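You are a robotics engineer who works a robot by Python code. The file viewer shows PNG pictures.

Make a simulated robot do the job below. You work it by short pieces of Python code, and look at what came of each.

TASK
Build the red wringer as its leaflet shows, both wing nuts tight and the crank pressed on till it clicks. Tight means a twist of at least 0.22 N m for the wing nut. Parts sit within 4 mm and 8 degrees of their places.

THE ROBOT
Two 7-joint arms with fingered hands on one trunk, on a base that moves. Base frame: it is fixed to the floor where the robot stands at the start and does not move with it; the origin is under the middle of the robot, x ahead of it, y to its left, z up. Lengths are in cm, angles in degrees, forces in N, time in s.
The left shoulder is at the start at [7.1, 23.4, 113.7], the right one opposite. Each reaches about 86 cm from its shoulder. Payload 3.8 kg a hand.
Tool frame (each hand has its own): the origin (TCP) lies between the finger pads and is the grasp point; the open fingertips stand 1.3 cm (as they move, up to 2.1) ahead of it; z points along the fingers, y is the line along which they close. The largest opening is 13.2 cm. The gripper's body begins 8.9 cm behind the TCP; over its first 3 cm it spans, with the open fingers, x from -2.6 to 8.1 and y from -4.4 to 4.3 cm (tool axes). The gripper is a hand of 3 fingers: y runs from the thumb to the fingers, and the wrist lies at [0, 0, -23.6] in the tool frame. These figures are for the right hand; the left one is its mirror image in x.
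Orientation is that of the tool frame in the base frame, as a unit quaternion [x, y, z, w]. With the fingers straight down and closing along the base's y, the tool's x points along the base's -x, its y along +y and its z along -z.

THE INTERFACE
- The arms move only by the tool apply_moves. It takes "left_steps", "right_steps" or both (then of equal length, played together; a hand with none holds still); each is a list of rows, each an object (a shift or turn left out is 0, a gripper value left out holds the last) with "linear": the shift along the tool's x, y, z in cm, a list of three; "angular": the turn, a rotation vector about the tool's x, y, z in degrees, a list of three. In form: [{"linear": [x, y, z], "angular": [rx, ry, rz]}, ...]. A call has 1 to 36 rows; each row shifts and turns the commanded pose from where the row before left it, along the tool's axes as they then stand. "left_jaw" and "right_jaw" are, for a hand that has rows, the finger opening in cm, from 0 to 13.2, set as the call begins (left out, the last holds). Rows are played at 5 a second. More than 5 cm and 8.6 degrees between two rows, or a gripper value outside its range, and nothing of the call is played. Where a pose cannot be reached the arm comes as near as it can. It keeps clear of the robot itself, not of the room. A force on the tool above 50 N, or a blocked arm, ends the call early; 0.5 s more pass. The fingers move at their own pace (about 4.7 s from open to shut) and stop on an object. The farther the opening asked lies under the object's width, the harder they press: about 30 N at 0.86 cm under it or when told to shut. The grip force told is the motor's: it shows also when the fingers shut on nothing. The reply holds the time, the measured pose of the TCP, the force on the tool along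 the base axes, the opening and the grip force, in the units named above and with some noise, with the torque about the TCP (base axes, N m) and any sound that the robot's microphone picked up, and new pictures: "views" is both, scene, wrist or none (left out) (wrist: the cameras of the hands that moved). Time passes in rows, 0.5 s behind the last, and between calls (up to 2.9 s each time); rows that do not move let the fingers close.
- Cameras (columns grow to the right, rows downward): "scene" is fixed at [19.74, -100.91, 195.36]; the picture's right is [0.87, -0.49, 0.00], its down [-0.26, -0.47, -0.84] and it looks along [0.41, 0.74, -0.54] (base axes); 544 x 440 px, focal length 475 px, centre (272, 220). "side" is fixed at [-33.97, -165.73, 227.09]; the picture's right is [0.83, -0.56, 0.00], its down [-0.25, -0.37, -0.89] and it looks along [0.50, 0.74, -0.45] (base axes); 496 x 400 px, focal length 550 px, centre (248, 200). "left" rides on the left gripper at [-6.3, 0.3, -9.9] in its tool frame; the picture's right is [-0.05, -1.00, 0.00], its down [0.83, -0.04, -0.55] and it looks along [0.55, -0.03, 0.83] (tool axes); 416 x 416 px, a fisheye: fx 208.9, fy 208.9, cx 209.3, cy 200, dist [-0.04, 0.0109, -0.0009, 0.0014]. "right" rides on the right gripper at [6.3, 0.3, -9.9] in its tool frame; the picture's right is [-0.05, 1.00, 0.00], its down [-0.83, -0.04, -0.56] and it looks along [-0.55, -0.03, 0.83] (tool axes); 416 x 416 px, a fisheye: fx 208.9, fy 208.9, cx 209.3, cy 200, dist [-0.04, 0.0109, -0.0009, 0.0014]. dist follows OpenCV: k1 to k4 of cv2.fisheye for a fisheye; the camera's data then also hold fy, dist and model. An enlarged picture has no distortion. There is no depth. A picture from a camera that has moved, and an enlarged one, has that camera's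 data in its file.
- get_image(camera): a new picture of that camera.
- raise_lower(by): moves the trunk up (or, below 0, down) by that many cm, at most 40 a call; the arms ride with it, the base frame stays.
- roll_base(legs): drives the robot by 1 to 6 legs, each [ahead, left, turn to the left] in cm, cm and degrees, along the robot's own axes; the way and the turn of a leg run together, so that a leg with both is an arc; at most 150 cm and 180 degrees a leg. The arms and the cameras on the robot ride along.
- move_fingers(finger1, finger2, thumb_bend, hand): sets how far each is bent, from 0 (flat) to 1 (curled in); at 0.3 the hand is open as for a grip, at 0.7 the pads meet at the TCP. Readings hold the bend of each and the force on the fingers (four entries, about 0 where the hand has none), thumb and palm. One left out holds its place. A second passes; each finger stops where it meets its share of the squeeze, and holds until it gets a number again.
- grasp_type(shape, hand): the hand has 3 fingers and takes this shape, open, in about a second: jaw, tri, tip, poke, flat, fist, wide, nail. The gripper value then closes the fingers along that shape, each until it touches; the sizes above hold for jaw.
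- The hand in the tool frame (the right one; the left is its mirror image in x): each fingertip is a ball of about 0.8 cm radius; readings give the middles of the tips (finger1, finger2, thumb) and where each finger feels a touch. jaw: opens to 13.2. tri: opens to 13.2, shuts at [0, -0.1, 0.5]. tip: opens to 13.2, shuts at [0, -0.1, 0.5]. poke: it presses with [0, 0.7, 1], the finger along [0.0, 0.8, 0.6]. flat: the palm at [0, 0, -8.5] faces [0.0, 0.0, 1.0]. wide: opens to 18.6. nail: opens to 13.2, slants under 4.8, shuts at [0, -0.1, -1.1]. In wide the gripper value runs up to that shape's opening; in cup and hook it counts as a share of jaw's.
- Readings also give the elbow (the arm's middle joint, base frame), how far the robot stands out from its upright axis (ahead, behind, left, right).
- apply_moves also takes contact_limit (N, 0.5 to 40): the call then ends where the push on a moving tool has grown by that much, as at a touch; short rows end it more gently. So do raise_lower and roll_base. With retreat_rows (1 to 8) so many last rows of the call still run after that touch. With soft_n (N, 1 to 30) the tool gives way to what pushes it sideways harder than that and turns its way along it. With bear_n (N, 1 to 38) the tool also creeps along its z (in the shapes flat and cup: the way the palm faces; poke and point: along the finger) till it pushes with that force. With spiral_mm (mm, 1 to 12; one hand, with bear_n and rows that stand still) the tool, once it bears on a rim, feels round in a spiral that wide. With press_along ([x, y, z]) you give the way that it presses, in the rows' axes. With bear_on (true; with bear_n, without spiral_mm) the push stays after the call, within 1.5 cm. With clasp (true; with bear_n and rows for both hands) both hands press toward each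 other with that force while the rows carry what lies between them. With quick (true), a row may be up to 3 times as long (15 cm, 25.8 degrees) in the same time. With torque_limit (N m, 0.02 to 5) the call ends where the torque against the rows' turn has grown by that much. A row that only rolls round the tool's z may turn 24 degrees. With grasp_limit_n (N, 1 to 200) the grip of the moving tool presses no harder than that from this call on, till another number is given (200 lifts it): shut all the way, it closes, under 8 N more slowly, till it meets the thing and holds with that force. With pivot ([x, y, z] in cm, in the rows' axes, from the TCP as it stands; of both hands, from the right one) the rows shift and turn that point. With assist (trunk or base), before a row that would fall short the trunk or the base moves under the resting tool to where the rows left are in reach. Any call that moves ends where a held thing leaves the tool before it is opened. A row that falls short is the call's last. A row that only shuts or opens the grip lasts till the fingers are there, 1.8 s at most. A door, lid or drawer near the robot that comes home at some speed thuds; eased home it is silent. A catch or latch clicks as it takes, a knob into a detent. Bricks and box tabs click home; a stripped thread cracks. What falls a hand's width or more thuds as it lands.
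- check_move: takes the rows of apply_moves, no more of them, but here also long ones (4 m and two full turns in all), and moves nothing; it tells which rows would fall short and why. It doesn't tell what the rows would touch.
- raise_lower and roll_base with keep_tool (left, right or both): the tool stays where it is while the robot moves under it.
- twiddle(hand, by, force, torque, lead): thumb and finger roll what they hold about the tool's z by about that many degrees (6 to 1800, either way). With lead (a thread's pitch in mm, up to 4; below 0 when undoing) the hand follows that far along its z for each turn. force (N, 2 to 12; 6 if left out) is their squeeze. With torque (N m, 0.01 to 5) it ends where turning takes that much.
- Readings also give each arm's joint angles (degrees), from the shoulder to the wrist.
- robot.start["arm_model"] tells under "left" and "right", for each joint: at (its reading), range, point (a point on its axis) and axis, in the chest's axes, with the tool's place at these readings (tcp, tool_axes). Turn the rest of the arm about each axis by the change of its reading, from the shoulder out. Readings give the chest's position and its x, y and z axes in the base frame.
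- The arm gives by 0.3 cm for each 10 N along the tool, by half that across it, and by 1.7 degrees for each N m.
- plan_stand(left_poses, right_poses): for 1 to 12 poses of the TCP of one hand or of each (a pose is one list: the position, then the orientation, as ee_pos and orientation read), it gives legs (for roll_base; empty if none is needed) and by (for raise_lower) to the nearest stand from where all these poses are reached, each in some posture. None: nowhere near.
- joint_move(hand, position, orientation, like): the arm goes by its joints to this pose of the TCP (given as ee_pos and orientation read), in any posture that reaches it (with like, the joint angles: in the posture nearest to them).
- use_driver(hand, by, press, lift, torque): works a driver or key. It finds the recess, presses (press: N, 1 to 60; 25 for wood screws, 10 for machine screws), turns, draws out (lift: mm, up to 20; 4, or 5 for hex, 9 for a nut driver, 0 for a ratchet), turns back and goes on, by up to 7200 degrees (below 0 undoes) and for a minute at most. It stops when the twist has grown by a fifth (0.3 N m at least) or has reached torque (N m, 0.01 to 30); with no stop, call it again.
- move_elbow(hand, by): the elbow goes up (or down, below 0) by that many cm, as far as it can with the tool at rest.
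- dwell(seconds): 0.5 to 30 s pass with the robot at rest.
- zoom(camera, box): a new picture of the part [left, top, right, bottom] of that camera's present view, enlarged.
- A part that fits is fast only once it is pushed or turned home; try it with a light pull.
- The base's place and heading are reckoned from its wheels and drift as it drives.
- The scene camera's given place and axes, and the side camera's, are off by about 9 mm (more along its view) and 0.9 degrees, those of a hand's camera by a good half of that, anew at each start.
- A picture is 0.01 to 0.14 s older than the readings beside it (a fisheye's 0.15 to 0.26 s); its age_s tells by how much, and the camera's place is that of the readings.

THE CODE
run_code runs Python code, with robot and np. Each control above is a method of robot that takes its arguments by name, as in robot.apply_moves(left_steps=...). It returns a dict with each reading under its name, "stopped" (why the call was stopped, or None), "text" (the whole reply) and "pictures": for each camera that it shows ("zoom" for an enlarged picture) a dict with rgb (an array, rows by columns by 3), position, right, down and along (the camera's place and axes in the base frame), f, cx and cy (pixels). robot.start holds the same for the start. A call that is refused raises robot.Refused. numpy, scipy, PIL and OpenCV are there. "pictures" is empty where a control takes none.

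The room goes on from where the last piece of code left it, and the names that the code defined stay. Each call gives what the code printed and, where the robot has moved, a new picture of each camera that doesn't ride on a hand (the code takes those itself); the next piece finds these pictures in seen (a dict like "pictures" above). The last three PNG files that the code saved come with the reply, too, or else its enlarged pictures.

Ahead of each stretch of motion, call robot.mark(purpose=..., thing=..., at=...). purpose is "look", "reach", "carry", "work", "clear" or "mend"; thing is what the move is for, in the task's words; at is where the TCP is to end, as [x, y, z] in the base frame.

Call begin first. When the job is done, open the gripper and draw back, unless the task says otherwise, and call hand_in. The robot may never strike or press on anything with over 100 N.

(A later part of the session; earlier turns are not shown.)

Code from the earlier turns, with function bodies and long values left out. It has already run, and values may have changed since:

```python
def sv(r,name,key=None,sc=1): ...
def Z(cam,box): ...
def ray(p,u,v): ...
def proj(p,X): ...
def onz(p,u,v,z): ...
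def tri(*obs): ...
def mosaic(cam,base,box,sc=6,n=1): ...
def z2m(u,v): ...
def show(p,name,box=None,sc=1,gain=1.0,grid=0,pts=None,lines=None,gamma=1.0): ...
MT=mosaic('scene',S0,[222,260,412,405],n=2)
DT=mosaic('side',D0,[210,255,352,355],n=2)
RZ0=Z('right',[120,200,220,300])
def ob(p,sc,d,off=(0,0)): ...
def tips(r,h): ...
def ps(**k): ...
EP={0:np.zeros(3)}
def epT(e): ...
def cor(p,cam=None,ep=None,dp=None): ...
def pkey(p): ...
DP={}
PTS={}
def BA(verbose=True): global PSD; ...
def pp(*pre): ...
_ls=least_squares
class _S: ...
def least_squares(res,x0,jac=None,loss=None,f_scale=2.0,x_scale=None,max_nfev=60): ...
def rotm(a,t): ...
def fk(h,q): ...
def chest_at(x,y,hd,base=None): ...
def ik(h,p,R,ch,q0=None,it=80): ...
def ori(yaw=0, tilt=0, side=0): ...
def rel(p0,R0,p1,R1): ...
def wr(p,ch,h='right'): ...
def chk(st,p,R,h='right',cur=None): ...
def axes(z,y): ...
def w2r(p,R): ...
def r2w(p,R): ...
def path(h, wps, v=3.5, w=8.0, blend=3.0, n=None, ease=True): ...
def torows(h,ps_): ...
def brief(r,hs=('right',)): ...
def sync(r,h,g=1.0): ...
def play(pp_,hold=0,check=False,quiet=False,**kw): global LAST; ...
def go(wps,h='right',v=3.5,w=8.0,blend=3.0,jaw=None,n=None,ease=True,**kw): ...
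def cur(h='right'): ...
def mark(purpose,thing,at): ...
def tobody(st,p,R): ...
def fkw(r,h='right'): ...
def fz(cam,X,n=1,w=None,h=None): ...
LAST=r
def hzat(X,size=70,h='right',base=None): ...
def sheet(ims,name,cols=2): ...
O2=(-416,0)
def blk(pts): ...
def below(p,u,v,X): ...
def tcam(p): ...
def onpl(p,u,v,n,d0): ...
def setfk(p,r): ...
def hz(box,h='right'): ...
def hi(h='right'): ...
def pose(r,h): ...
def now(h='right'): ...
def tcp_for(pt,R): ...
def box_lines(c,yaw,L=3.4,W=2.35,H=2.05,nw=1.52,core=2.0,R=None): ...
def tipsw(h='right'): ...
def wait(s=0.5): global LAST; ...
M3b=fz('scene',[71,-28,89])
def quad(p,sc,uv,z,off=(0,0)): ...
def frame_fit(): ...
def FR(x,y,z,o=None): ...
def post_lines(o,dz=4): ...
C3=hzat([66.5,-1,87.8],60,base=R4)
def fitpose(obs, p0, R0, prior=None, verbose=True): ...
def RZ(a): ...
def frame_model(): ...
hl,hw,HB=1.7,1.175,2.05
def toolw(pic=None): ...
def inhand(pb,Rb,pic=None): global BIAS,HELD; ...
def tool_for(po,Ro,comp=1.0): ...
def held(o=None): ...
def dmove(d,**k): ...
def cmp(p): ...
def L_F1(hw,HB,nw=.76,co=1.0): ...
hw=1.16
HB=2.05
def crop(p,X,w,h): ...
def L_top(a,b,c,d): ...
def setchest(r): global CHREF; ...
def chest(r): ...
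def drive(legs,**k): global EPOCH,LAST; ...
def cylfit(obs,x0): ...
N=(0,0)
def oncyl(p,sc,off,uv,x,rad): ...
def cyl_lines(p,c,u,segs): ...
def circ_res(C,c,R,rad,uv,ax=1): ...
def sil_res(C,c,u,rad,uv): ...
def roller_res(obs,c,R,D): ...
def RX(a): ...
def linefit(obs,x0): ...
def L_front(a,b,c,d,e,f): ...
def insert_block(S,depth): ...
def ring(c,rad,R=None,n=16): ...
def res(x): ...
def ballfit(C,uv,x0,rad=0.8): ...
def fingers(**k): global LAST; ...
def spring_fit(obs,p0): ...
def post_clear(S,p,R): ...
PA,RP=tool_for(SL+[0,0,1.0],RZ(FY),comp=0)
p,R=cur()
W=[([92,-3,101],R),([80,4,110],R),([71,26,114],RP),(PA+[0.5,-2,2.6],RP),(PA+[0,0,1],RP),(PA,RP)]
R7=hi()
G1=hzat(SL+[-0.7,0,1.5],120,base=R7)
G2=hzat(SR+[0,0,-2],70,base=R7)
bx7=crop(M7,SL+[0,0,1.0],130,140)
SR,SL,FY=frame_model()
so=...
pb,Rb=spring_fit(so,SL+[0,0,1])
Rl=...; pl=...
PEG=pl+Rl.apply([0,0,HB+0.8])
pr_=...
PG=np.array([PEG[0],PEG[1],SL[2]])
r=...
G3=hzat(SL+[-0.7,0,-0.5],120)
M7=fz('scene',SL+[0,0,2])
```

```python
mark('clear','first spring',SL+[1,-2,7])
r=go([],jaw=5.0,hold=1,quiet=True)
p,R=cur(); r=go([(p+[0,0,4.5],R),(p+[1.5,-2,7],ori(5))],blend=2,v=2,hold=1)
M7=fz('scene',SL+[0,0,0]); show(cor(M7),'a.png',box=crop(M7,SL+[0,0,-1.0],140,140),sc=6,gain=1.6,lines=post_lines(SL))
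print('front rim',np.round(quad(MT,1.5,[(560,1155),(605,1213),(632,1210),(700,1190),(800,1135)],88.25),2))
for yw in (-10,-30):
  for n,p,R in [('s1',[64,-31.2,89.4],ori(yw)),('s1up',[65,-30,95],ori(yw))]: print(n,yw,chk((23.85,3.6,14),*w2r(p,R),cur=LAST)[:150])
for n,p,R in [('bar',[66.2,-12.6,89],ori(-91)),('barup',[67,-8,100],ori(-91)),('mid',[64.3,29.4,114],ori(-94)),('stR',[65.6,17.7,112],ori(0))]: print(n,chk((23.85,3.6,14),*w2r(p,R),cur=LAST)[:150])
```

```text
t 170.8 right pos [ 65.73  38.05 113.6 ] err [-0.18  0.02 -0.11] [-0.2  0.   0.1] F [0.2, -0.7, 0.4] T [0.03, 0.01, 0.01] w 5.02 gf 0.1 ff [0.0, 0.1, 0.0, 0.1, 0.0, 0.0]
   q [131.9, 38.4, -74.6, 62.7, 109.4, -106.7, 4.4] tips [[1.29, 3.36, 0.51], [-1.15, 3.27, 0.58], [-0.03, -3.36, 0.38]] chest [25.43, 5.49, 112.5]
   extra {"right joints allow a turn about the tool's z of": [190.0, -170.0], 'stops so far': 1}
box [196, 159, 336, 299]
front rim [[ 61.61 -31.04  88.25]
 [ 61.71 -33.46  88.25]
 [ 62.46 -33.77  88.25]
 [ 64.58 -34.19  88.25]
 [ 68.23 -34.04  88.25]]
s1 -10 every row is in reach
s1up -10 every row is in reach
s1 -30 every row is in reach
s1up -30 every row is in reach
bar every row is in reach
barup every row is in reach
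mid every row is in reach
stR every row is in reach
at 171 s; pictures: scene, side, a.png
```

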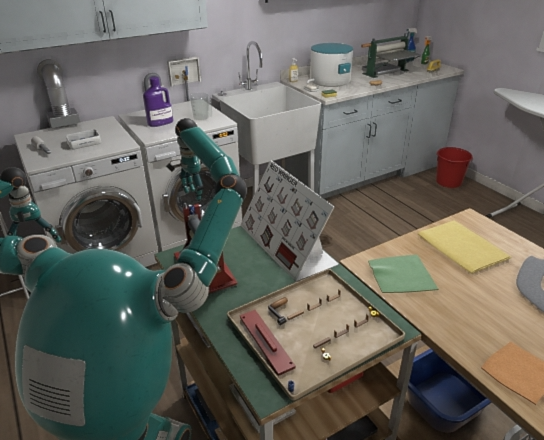

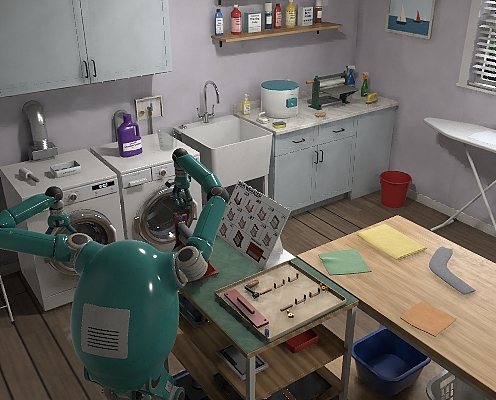

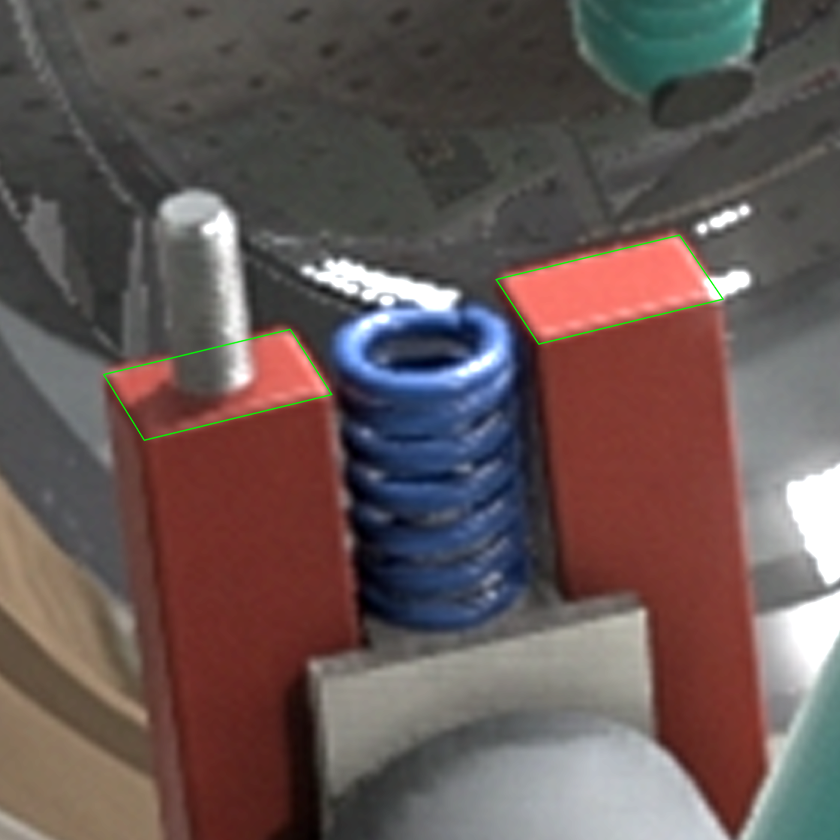

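```python
PIN=np.array([0.55,-0.06,0.44]); RS=ori(-20); S1=np.array([63.65,-31.25,89.05]); G=S1-RS.apply(PIN)
mark('reach','second spring',G)
r=drive([[0,0,-27.7]])
W=[([72,-10,106],RS),([66,-28,97],RS),(G+[0,0,4],RS)]
go(W+[(G,RS)],check=True,blend=4,v=4)
r=go(W,blend=4,v=4,hold=2,jaw=2.9)
R12=hi(); J1=hzat(S1+[1,1.5,0],150,base=R12); J2=hzat(PTS['h1'],60,base=R12); J3=hzat(PTS['n1'],60,base=R12); M12=fz('scene',S1+[2,2,2])
show(cor(J1),'a.png',sc=2.5,lines=ring([*S1[:2],89.5],0.88),pts=[PTS['b4'],PTS['b3']]); sheet([show(cor(p_),None,sc=2,pts=[PTS[k] for k in ('h1','b1','b2','n1')]) for p_ in (J2,J3)],'b.png'); show(cor(R12),'c.png',sc=2,lines=post_lines(SR));
```

```text
t 172.7 right pos [ 76.72  15.09 113.7 ] err [0. 0. 0.] [ 0. -0.  0.] F [0.2, -0.1, 0.6] T [-0.02, 0.03, 0.02] w 5.02 gf 0.0 ff [0.1, 0.0, 0.0, 0.1, 0.1, 0.0]
   q [133.0, 38.6, -76.4, 62.4, 110.7, -105.9, 4.0] tips [[1.29, 3.36, 0.51], [-1.15, 3.27, 0.58], [-0.03, -3.36, 0.38]] chest [25.97, 4.36, 112.37]
   extra {'stops so far': 1}
[23.38, 3.86, 14.3]
{'right_steps': 16} every row is in reach
right fingertips at the last pose, as now bent (base frame): [[63.6, -28.7, 89.0], [65.8, -29.6, 89.0], [62.3, -35.4, 89.1]]
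t 176.2 right pos [ 64.3  -31.47  93.34] err [ 0.11 -0.09 -0.15] [-0.1 -0.2  0.3] F [-0.1, -0.5, -0.4] T [-0.03, -0.02, -0.02] w 2.84 gf 0.0 ff [0.0, 0.0, 0.0, 0.1, 0.1, 0.1]
   q [101.5, 128.1, -88.7, 130.8, 102.7, -76.3, -31.3] tips [[1.18, 2.35, 0.56], [-1.25, 2.18, 0.5], [0.01, -2.38, 0.36]] chest [25.91, 4.42, 112.4]
   extra {'left_mean force': [-0.35, -0.52, -0.39], 'right_mean force': [0.13, -0.04, 0.08], "right joints allow a turn about the tool's z of": [200.0, -140.0], 'stops so far': 1}
at 176 s; pictures: scene, side, a.png, b.png, c.png
```

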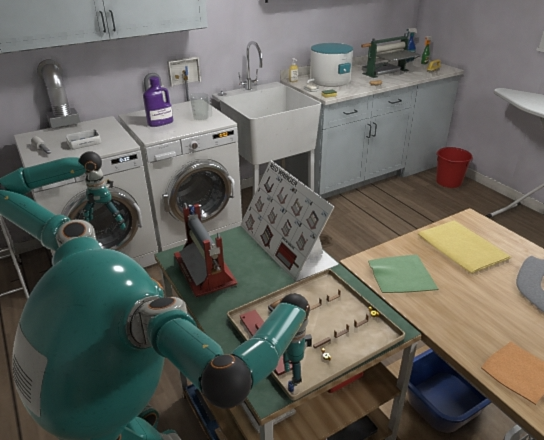

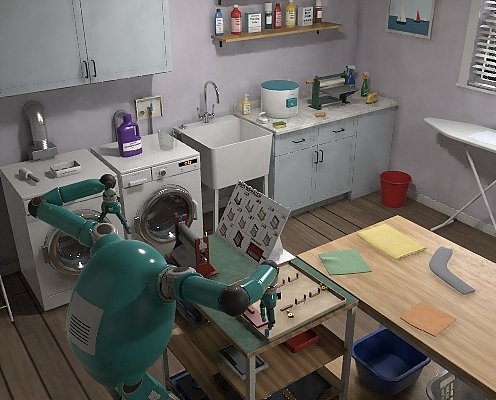

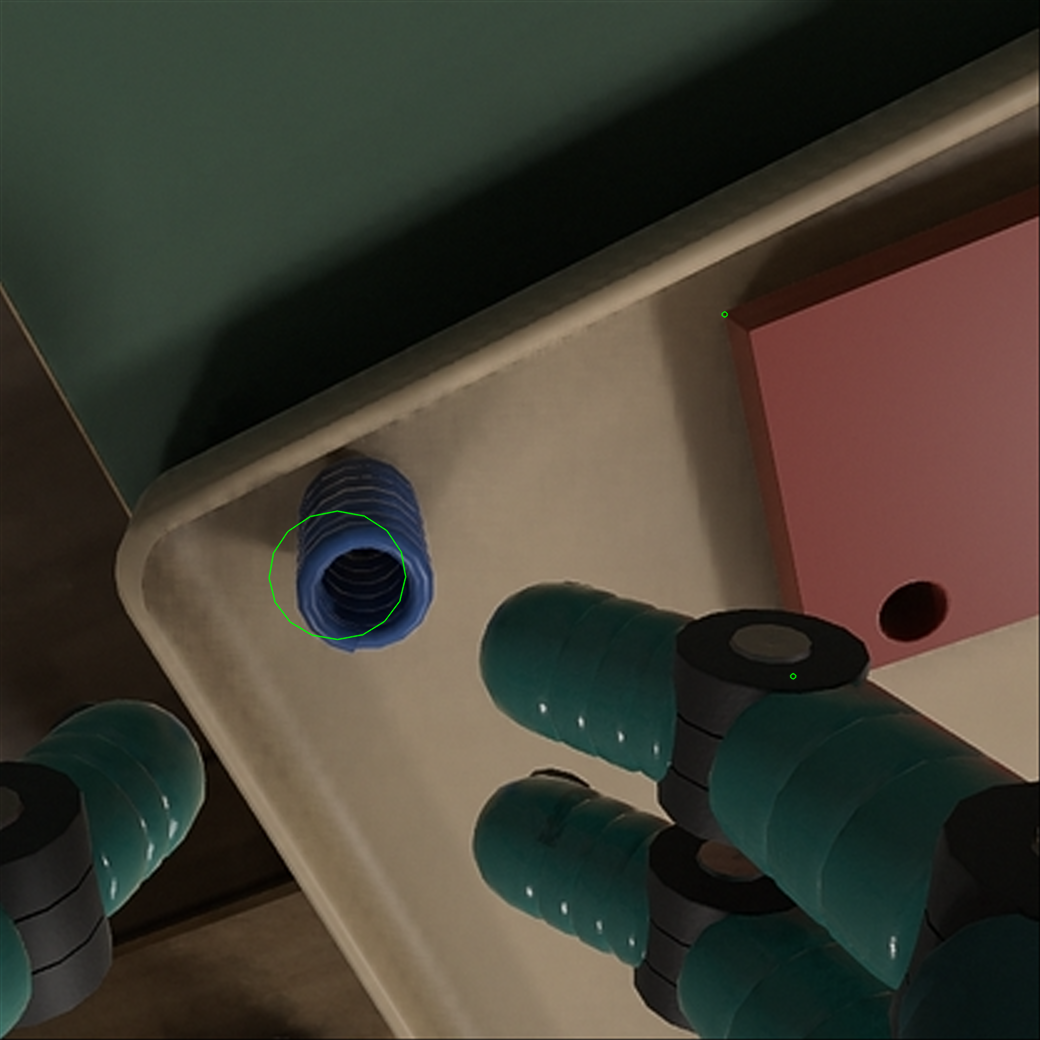

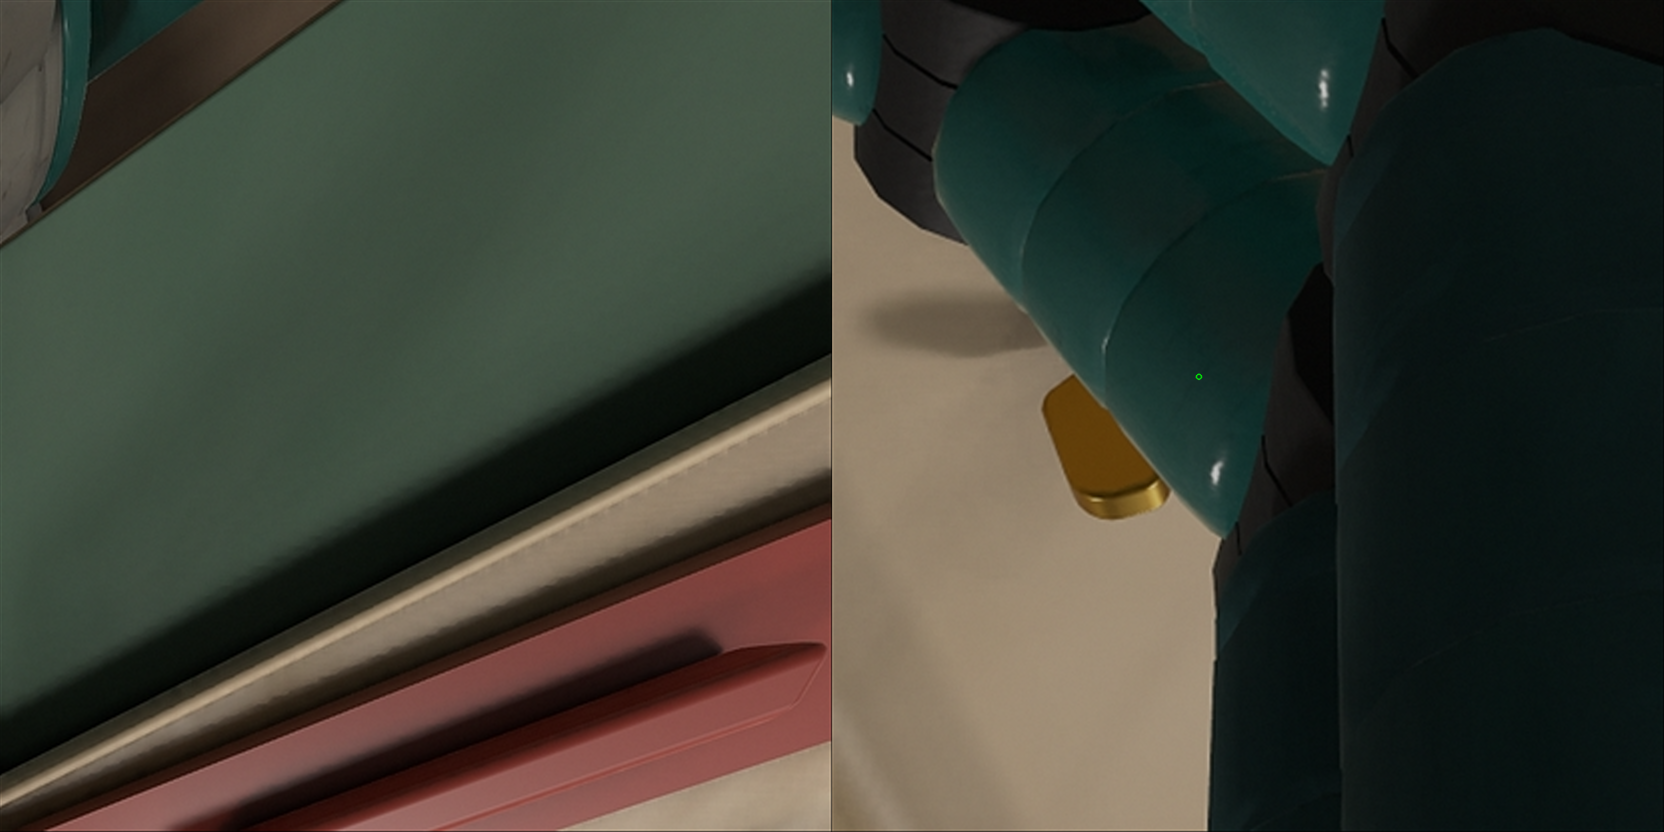

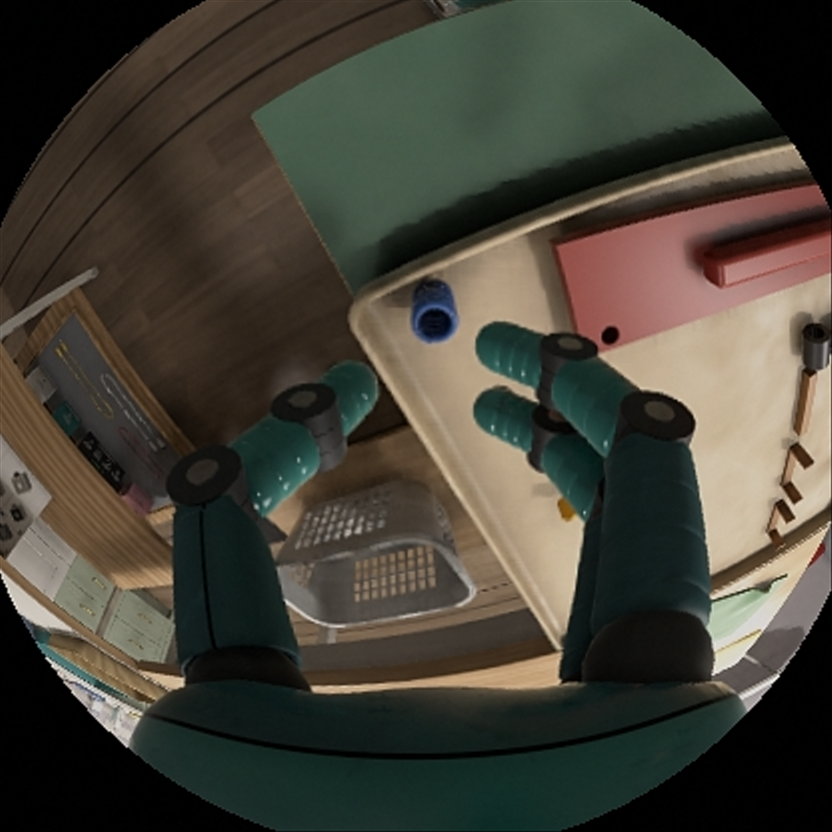

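```python
ob(J1,2.5,dict(b4=(749,331),h2=(914,611),sp1=(365,589))); ob(R12,2,dict(tc2=(253,115.5))); ob(DT,2,dict(tc2=(455,1187)))
BA(False); print(EP[3],DP[pkey(J1)].round(2),PTS['sp1'],PTS['tc2']); SR,SL,FY=frame_model(); MID=(SR+SL)/2
so=[(cor(J1),2.5,N,[(303,492),(296,580),(416,490),(434,575)]),(cor(M3b),2.5,N,[(373,810),(370,900),(472,810),(469,900)]),(cor(RZ0),2.5,N,[(222,415),(250,358),(288,438),(319,362)])]
def res(x): return np.concatenate([sil_res(C,np.array([x[0],x[1],88]),np.array([0,0,1.]),x[2],np.array(L)/sc+off) for C,sc,off,L in so])
s=_ls(res,[63.6,-31.2,.88]); print(s.x.round(2),s.fun.round(1))
assert np.linalg.norm(s.x[:2]-PTS['sp1'][:2])<0.2
S1=np.array([*(0.5*s.x[:2]+0.5*PTS['sp1'][:2]),89.05]); PIN=np.array([0.57,-0.06,0.44]); G=S1-RS.apply(PIN)-DP[pkey(J1)][:3]
r=go([(cmp(G+[0,0,2]),RS),(cmp(G),RS)],v=0.6,blend=0.3,contact_limit=4,quiet=True); assert not r['stopped']
r=fingers(finger1=0.7,finger2=0.52,thumb_bend=0.675)
J1=hz([150,120,280,250]); M9=fz('scene',S1); sheet([show(J1,None,sc=2,gain=1.5),show(M9,None,box=crop(M9,S1,200,200),sc=4,gain=1.3)],'a.png')
```

```text
[0.06826588 0.711549   0.49314576] [ 0.    0.   -0.01 -0.01  0.01  0.  ] [ 63.61614523 -31.24232553  89.45892936] [ 52.54901108 -34.79653025  85.94095296]
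frame [63.53 17.9  -4.    1.08  3.    0.68 22.97] rms 0.014
[ 63.63 -31.26   0.89] [-1.   0.4  0.1  0.8 -0.5  0.5  0.4 -0.   1.1 -0.2 -1.2 -0.7]
t 179.6 right pos [ 64.11 -31.37  89.55] err [ 0.04 -0.07 -0.09] [-0.1  0.   0.2] F [0.4, 0.1, -0.3] T [0.04, 0.01, 0.04] w 1.65 gf 1.4 ff [1.8, 0.0, 0.0, 0.1, 1.8, 0.0]
   q [97.6, 125.1, -92.6, 131.2, 98.2, -69.4, -29.5] tips [[1.17, 1.35, 0.74], [-1.16, 3.63, 0.48], [0.05, -1.43, 0.41]] chest [25.91, 4.42, 112.4]
   extra {'left_mean force': [-0.14, -0.08, -0.11], 'right_mean force': [0.21, -0.02, -0.14], 'right_touch': [[0.97, 0.7, 0.72], None, [0.15, -0.74, 0.5]], 'stops so far': 1}
[0.66, 0.52, 0.67]
box [164, 115, 364, 315]
at 180 s; pictures: scene, side, a.png
```

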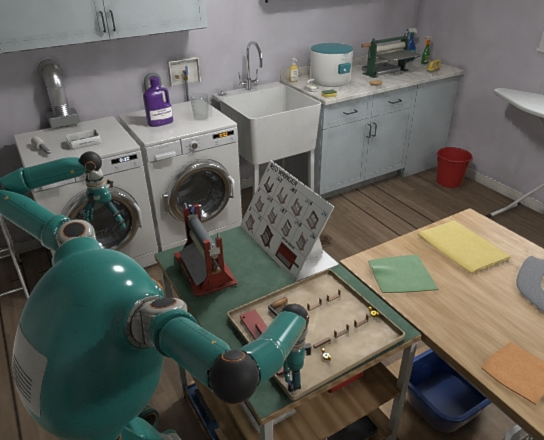

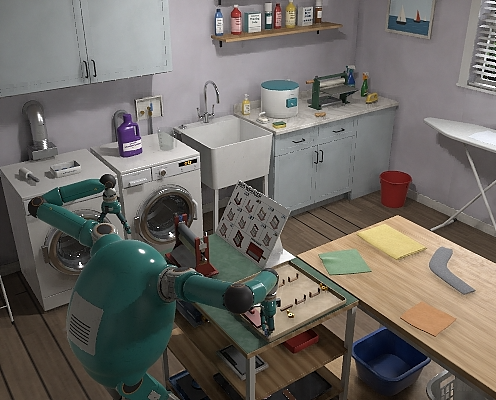

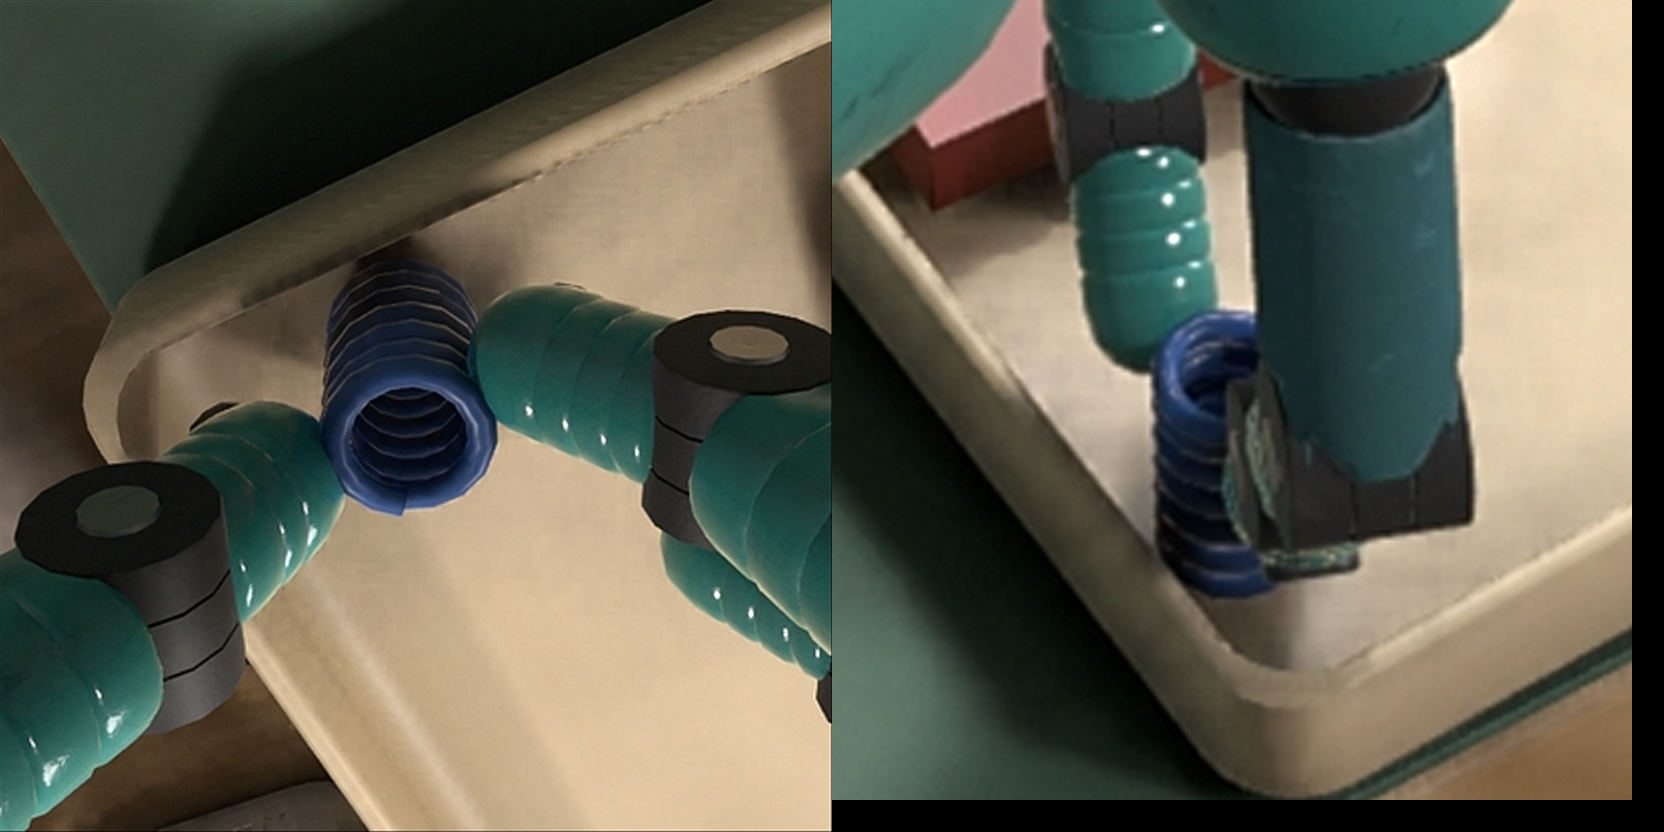

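```python
mark('carry','second spring',SR-[0,0,0.2])
p,R=cur(); r=go([(p+[0,0,3.5],R)],v=0.9)
assert r['right_finger forces'][0]>1 and r['right_finger forces'][4]>1
RP=ori(FY-16); PA=SR+[0,0,0.9]-RP.apply([0.57,-0.05,2.85])
W=[([65,-27,99],R),([65,0,112],RP),(PA+[-0.3,-4,3],RP),(PA+[-0.1,0,1.6],RP),(PA,RP)]
go(W,check=True,blend=3,v=3.5)
r=go(W,blend=3,v=3.5,hold=2)
R7=hi(); G1=hzat(SR+[-0.7,0,1.5],120,base=R7); G2=hzat(SL+[0,0,-1],70,base=R7); M7=fz('scene',SR+[0,0,2]); G4=hzat(PTS['h1'],60,base=R7)
show(cor(G1),'a.png',sc=2.5,gain=1.5); sheet([show(p_,None,sc=2,gain=1.4) for p_ in (G2,G4)],'b.png')
bx7=crop(M7,SR+[0,0,1.0],130,140); show(M7,'c.png',box=bx7,sc=7,gain=1.6);
```

```text
t 181.2 right pos [ 64.15 -31.38  93.11] err [ 0.08 -0.08 -0.04] [-0.1 -0.2  0.3] F [0.0, 0.3, -0.7] T [0.0, -0.01, -0.02] w 1.54 gf 3.6 ff [3.5, 0.1, 0.0, 0.0, 3.4, 0.0]
   q [99.7, 127.2, -87.4, 130.8, 102.7, -75.5, -31.0] tips [[1.16, 1.47, 0.7], [-1.16, 3.63, 0.48], [0.01, -1.34, 0.43]] chest [25.9, 4.42, 112.4]
   extra {'right_touch': [[0.95, 0.9, 0.72], None, [0.26, -0.6, 0.49]], "right joints allow a turn about the tool's z of": [200.0, -140.0], 'stops so far': 1}
{'right_steps': 18} every row is in reach
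right fingertips at the last pose, as now bent (base frame): [[63.5, 19.0, 109.8], [66.6, 20.2, 110.0], [63.7, 15.9, 110.1]]
t 185.4 right pos [ 64.09  17.75 110.4 ] err [ 0.01  0.   -0.12] [-0.2 -0.1  0.2] F [-0.6, 0.3, 0.7] T [0.0, 0.04, 0.05] w 1.54 gf 3.1 ff [3.5, 0.1, 0.0, 0.0, 3.4, 0.0]
   q [133.0, 39.0, -73.2, 88.9, 115.4, -98.6, 26.9] tips [[1.16, 1.47, 0.7], [-1.16, 3.63, 0.48], [0.01, -1.34, 0.43]] chest [26.13, 4.55, 112.39]
   extra {'left_mean force': [0.18, -0.05, 0.33], 'right_mean force': [-0.09, 0.18, -0.04], 'right_touch': [[1.0, 0.93, 0.64], None, [0.15, -0.58, 0.47]], "right joints allow a turn about the tool's z of": [170.0, -200.0], 'stops so far': 1}
box [200, 159, 330, 299]
at 185 s; pictures: scene, side, a.png, b.png, c.png
```

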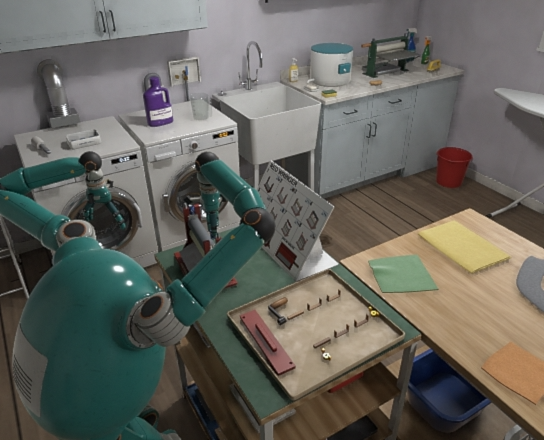

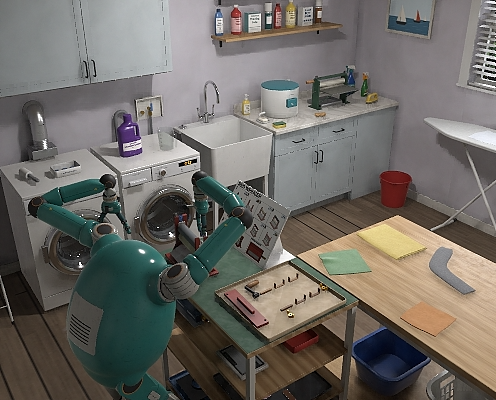

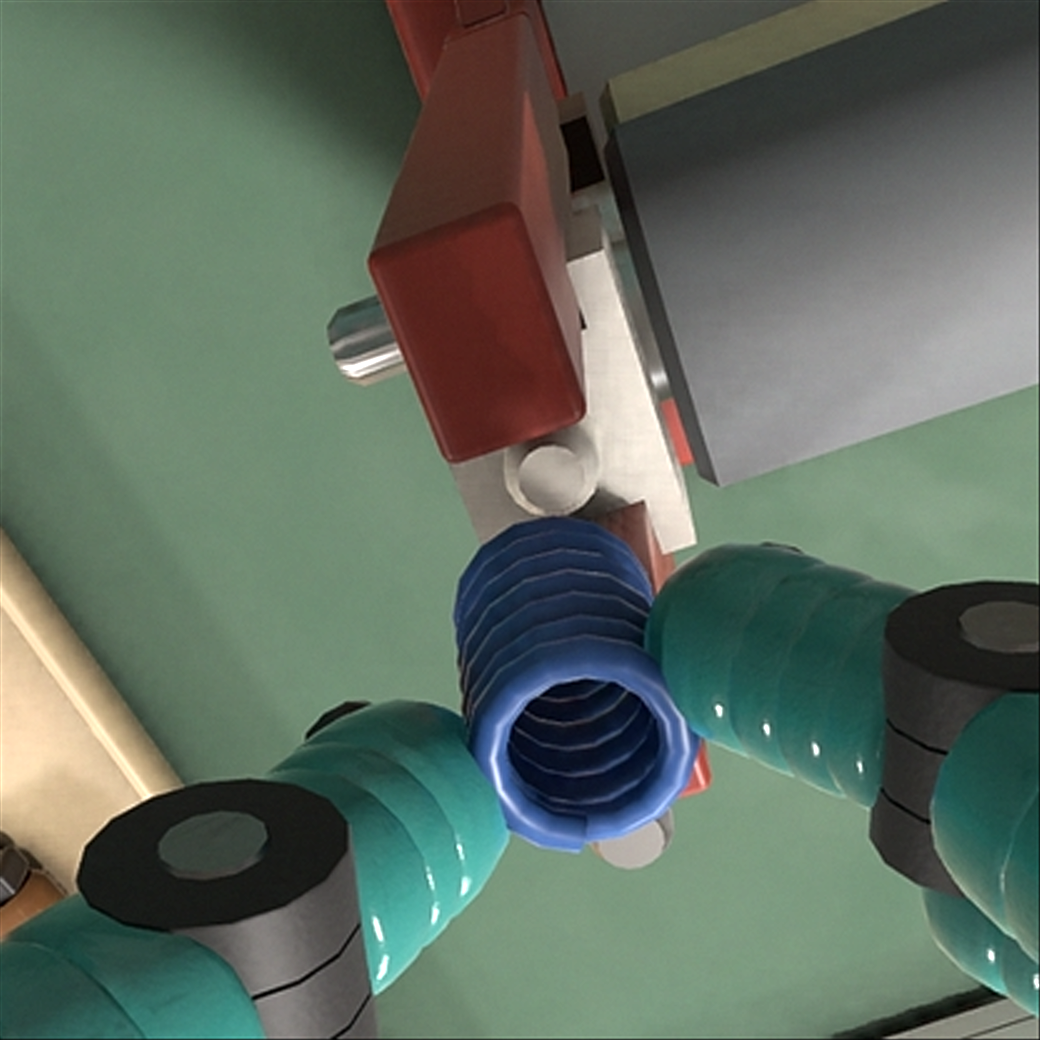

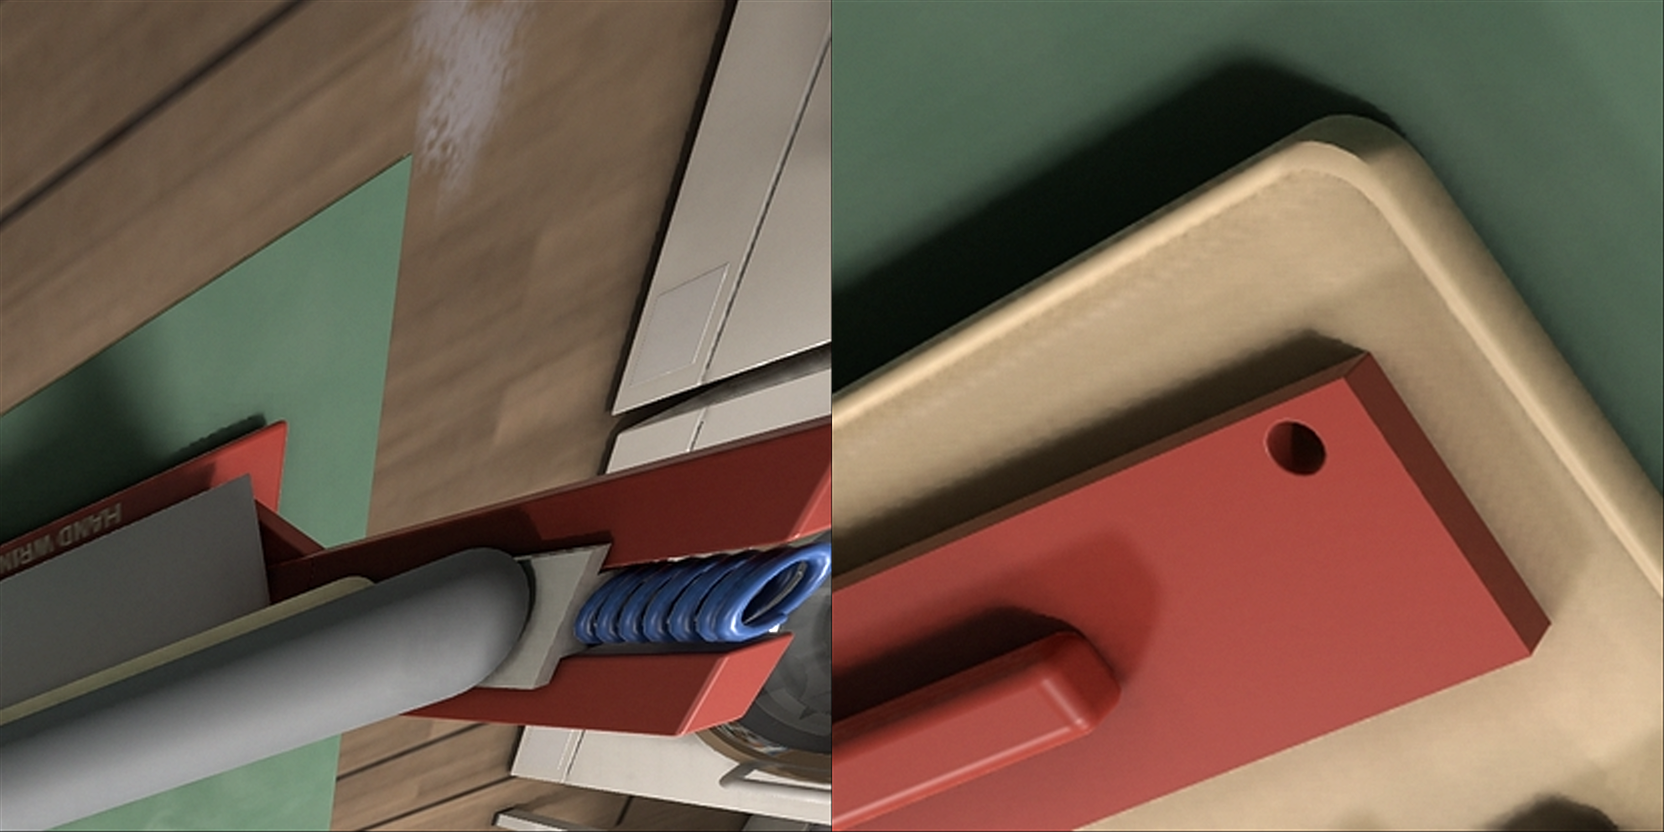

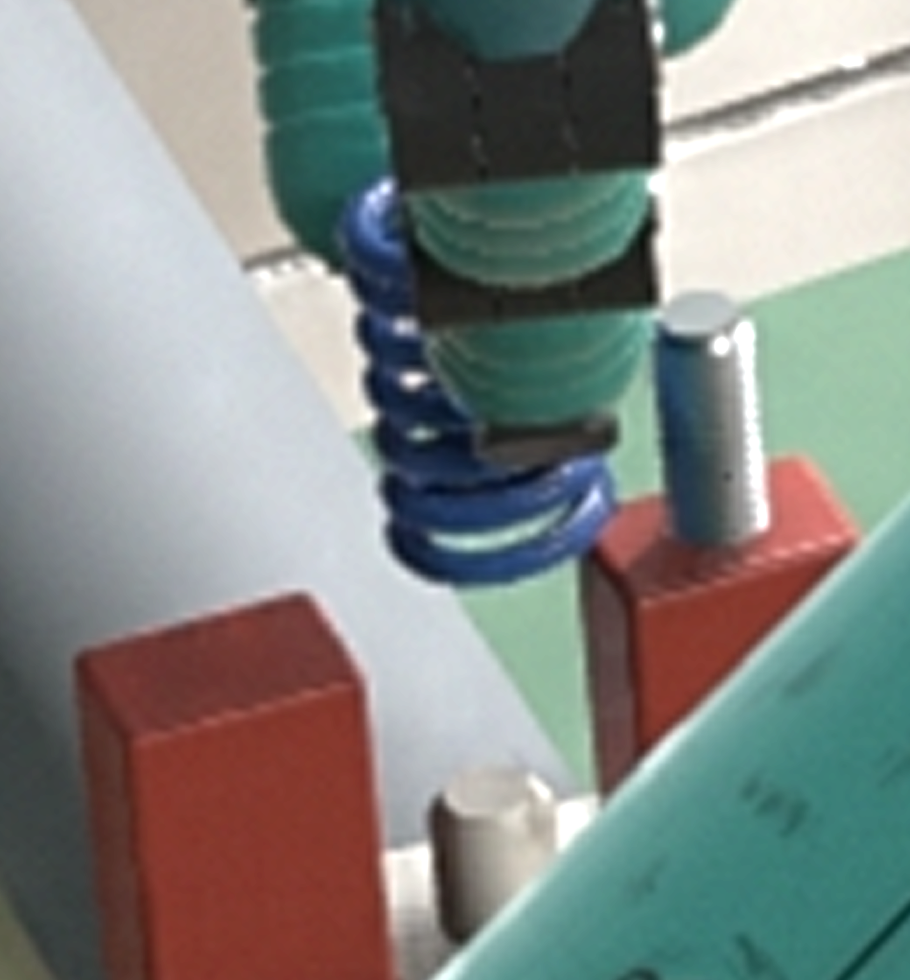

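```python
ob(G1,2.5,dict(pR1a=(365,256),pR1c=(514,200),pR1b=(447,466),pR1d=(588,420),sR1=(445,42)))
ob(G2,2,dict(tc1=(412,154),pl1=(249,472),pL2a=(724,653),pL2c=(797,631),pL2b=(681,736),pL2d=(747,716),wa2=(613,415))); ob(G4,2,dict(b1=(1345,378),b2=(1532,656),h1=(1295,448)),O2)
BA(); SR,SL,FY=frame_model(); MID=(SR+SL)/2; print(DP[pkey(G1)].round(2))
so=[(cor(G1),2.5,N,dict(sil=[(454,615),(470,745),(645,580),(699,730)],top=[(480,790),(530,838),(640,828),(590,645),(510,672)],bot=[(490,540),(555,516),(610,535)])),
 (cor(M7),7,bx7[:2],dict(sil=[(340,235),(362,370),(381,500),(616,500)],bot=[(410,568),(480,587),(580,552)],top=[(380,180)]))]
pb,Rb=spring_fit(so,SR+[0,0,1]); print(RZ(-FY).apply(pb-SR).round(2))
PEG,e=tri((cor(G1),550/2.5,475/2.5),(cor(M7),486/7+bx7[0],793/7+bx7[1])); print('peg',RZ(-FY).apply(PEG-SR).round(2),e)
```

```text
cost 183.4 1017 438
  res k2d ('scene', np.float64(19.74)) [ 2.1 -0.1]
  res k1a ('right', np.float64(29.05)) [ 2. -0.]
  res sL2 ('right', np.float64(29.05)) [-2.   0.6]
  res w1c ('right', np.float64(74.61)) [-2.3 -0.8]
  res w2c ('right', np.float64(74.61)) [-2.5  0.3]
  res st1 ('right', np.float64(55.28)) [1.8 1.6]
  res w1d ('right', np.float64(63.29)) [-0.1 -2.1]
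  res w1a ('right', np.float64(63.29)) [ 0.6 -3.5]
scene [-0.22 -0.18 -1.82 -0.67 -0.05  0.72] [0.15 0.12 0.11 0.04 0.06 0.05]
side [-0.01 -0.22 -0.04  0.41 -0.16  0.22] [0.23 0.17 0.17 0.04 0.06 0.04]
left [ 0.08 -0.03  0.65  0.86 -0.66  0.05] [0.12 0.16 0.14 0.24 0.16 0.16]
right [-0.15  0.04 -0.68  0.03 -0.57  0.23] [0.03 0.04 0.05 0.04 0.04 0.04]
ep 1 [-0.    0.88  0.56] [0.06 0.08 0.08]
ep 2 [0.05 1.05 1.01] [0.06 0.08 0.07]
ep 3 [0.19 0.63 0.3 ] [0.07 0.08 0.09]
frame [63.55 17.92 -4.    1.08  3.    0.68 22.96] rms 0.015
[-0.01 -0.04 -0.03  0.07  0.01 -0.04]
[ 63.8   17.75 107.39  -5.39   0.01] [ 0.2 -0.7  0.2 -0.6 -0.2  0.2 -0.1 -0.6 -0.3  0.1  0.2 -0.2  0.9  0.3  0.1  0.6  0.4  0.9  0.2  0.6] [0.03 0.02 0.05 0.45 0.77]
[ 0.27 -0.15  0.61]
peg [-0.03 -0.03 -1.84] [0.0, 0.0]
at 185 s; pictures: none, as the robot has not moved
```

```python
inhand(pb,Rb*RZ(FY),G1); PG=np.array([PEG[0],PEG[1],SR[2]])
print(post_clear(SR,*tool_for(PG+[0,0,-3.0],RZ(FY),comp=0)))
r=go([tool_for(PG+[0,0,0.35],RZ(FY)),tool_for(PG+[0,0,-1.4],RZ(FY))],v=0.5,w=3,blend=0.1,contact_limit=3,quiet=True); held(PG)
if not r['stopped']:
    r=go([tool_for(PG+[0,0,-1.55],RZ(FY),comp=0.8),tool_for(PG+[0,0,-2.9],RZ(FY),comp=0.8)],v=0.25,blend=0,contact_limit=2.5,hold=2); held(PG)
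G3=hzat(SR+[-0.7,0,-0.5],120); M7=fz('scene',SR+[0,0,2])
sheet([show(G3,None,sc=2,gain=1.5),show(M7,None,box=crop(M7,SR+[0,0,-1.0],120,120),sc=7,gain=1.6)],'a.png')
```

```text
held [ 0.44 -0.06  2.99] bias [-0.01 -0.03 -0.03]
[0.3, 1.37, 0.56]
held rel [ 0.07 -0.02 -1.32] [-0.   0.2 -0. ]
t 189.3 right pos [ 63.96  17.48 106.86] err [ 0.07 -0.09 -0.05] [ 0.1 -0.   0.2] F [-0.7, -0.9, -0.3] T [0.01, 0.01, -0.01] w 1.54 gf 3.4 ff [3.5, 0.0, 0.0, 0.0, 3.5, 0.0]
   q [128.6, 43.5, -73.3, 98.4, 112.0, -89.7, 29.9] tips [[1.16, 1.47, 0.7], [-1.16, 3.63, 0.48], [0.01, -1.34, 0.43]] chest [26.14, 4.55, 112.36]
   extra {'left_mean force': [0.11, 0.07, 0.21], 'right_mean force': [-0.59, 0.32, 0.24], 'right_touch': [[1.03, 1.03, 0.74], None, [0.19, -0.57, 0.5]], "right joints allow a turn about the tool's z of": [170.0, -200.0], 'stops so far': 1}
held rel [ 0.01 -0.05 -2.91] [ 0.3 -0.  -0. ]
box [208, 199, 328, 319]
at 189 s; pictures: scene, side, a.png
```

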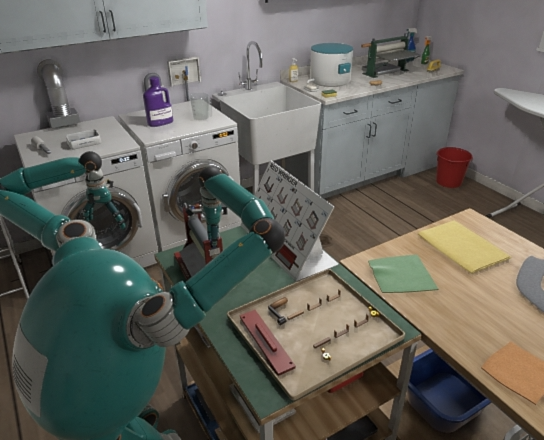

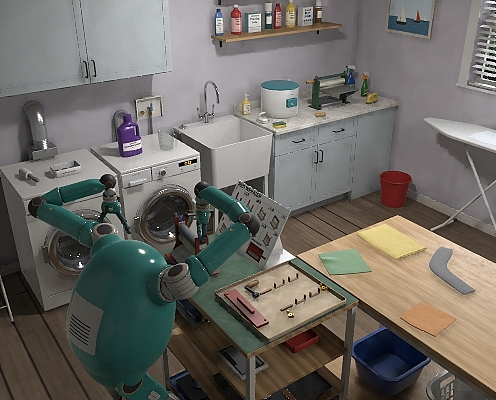

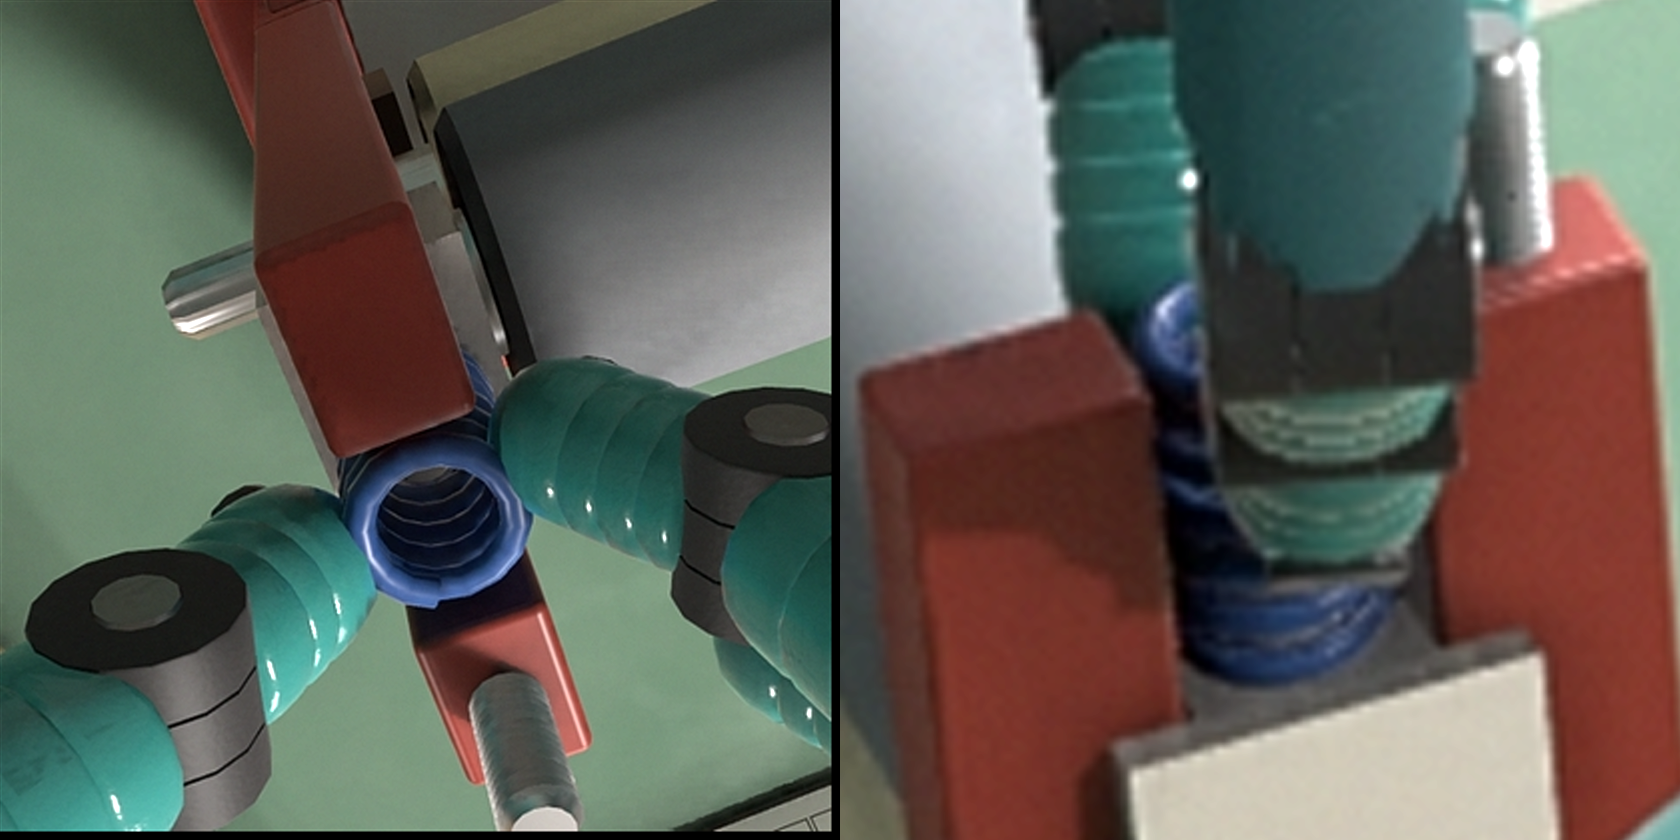

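```python
mark('clear','second spring',SR+[0,-1,5])
r=go([],jaw=4.6,hold=1,quiet=True)
p,R=cur(); r=go([(p+[0,0,4.5],R)],v=2.3,quiet=True)
cb,yb=blk([PTS[k] for k in ('b1','b2','b3','b4')]); print(cb,yb,[RZ(90-yb).apply(PTS[k]-cb).round(2) for k in ('b1','b2','b3','b4','h1','h2')],[RZ(-FY).apply(PTS[k]-MID).round(2) for k in ('st1','st2')])
print('rib corner',tri((cor(G4),1082/2-416,725/2),(cor(C3),1000/2-416,578/2),(cor(MT),335/1.5,567/1.5)))
RB=ori(yb-180); G=tcp_for(cb+[0,0,0.95],RB)
mark('reach','top bar',G)
W=[([65,8,111],ori(-35)),([66,-8,100],ori(-80)),(G+[0,0,4],RB)]
go(W+[(G,RB)],check=True,blend=4,v=4)
r=go(W,blend=4,v=4,hold=2,jaw=2.9,grasp_limit_n=24)
R13=hi(); J1=hzat(PTS['h1']+[1.5,-2.5,0],130,base=R13); J2=hzat(PTS['h2']+[-1.5,3,0],90,base=R13); K2p=hzat([75,-5,88],130,base=R13); M13=fz('scene',MID+[0,0,-6])
sheet([show(p_,None,sc=2,gain=1.3) for p_ in (J1,J2)],'a.png'); show(K2p,'b.png',sc=2.5,gain=1.4); show(cor(M13),'c.png',sc=2,gain=1.3,lines=post_lines(SL)+post_lines(SR));
```

```text
[ 66.15081043 -12.69081686  87.69319315] 88.36602393459508 [array([-2.78, 13.  , -0.01]), array([ 2.77, 12.98, -0.01]), array([  2.79, -12.99,  -0.  ]), array([ -2.78, -12.99,   0.02]), array([-2.06, 11.51,  0.01]), array([  2.05, -11.5 ,   0.02])] [array([-2.04, 11.5 ,  2.01]), array([  2.04, -11.49,   2.03])]
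rib corner (array([66.89658375, -6.99170675, 89.08641943]), [0.02, 0.01, 0.02])
{'right_steps': 13} every row is in reach
right fingertips at the last pose, as now bent (base frame): [[69.2, -12.2, 88.5], [69.1, -14.6, 88.5], [62.8, -13.2, 88.5]]
t 194.5 right pos [ 66.23 -12.73  93.02] err [ 0.03 -0.03 -0.05] [-0.   0.  -0.1] F [0.5, 0.3, 0.2] T [0.04, -0.01, -0.05] w 2.72 gf 0.0 ff [0.0, 0.0, 0.1, 0.0, 0.1, 0.1]
   q [113.2, 94.1, -89.3, 133.5, 100.7, -78.0, 78.7] tips [[1.23, 2.33, 0.54], [-1.26, 2.29, 0.62], [-0.01, -2.37, 0.43]] chest [26.0, 4.39, 112.29]
   extra {'left_mean force': [0.09, 0.2, -0.3], 'right_mean force': [-0.06, -0.35, -0.05], "right joints allow a turn about the tool's z of": [90.0, -250.0], 'stops so far': 1}
at 195 s; pictures: scene, side, a.png, b.png, c.png
```

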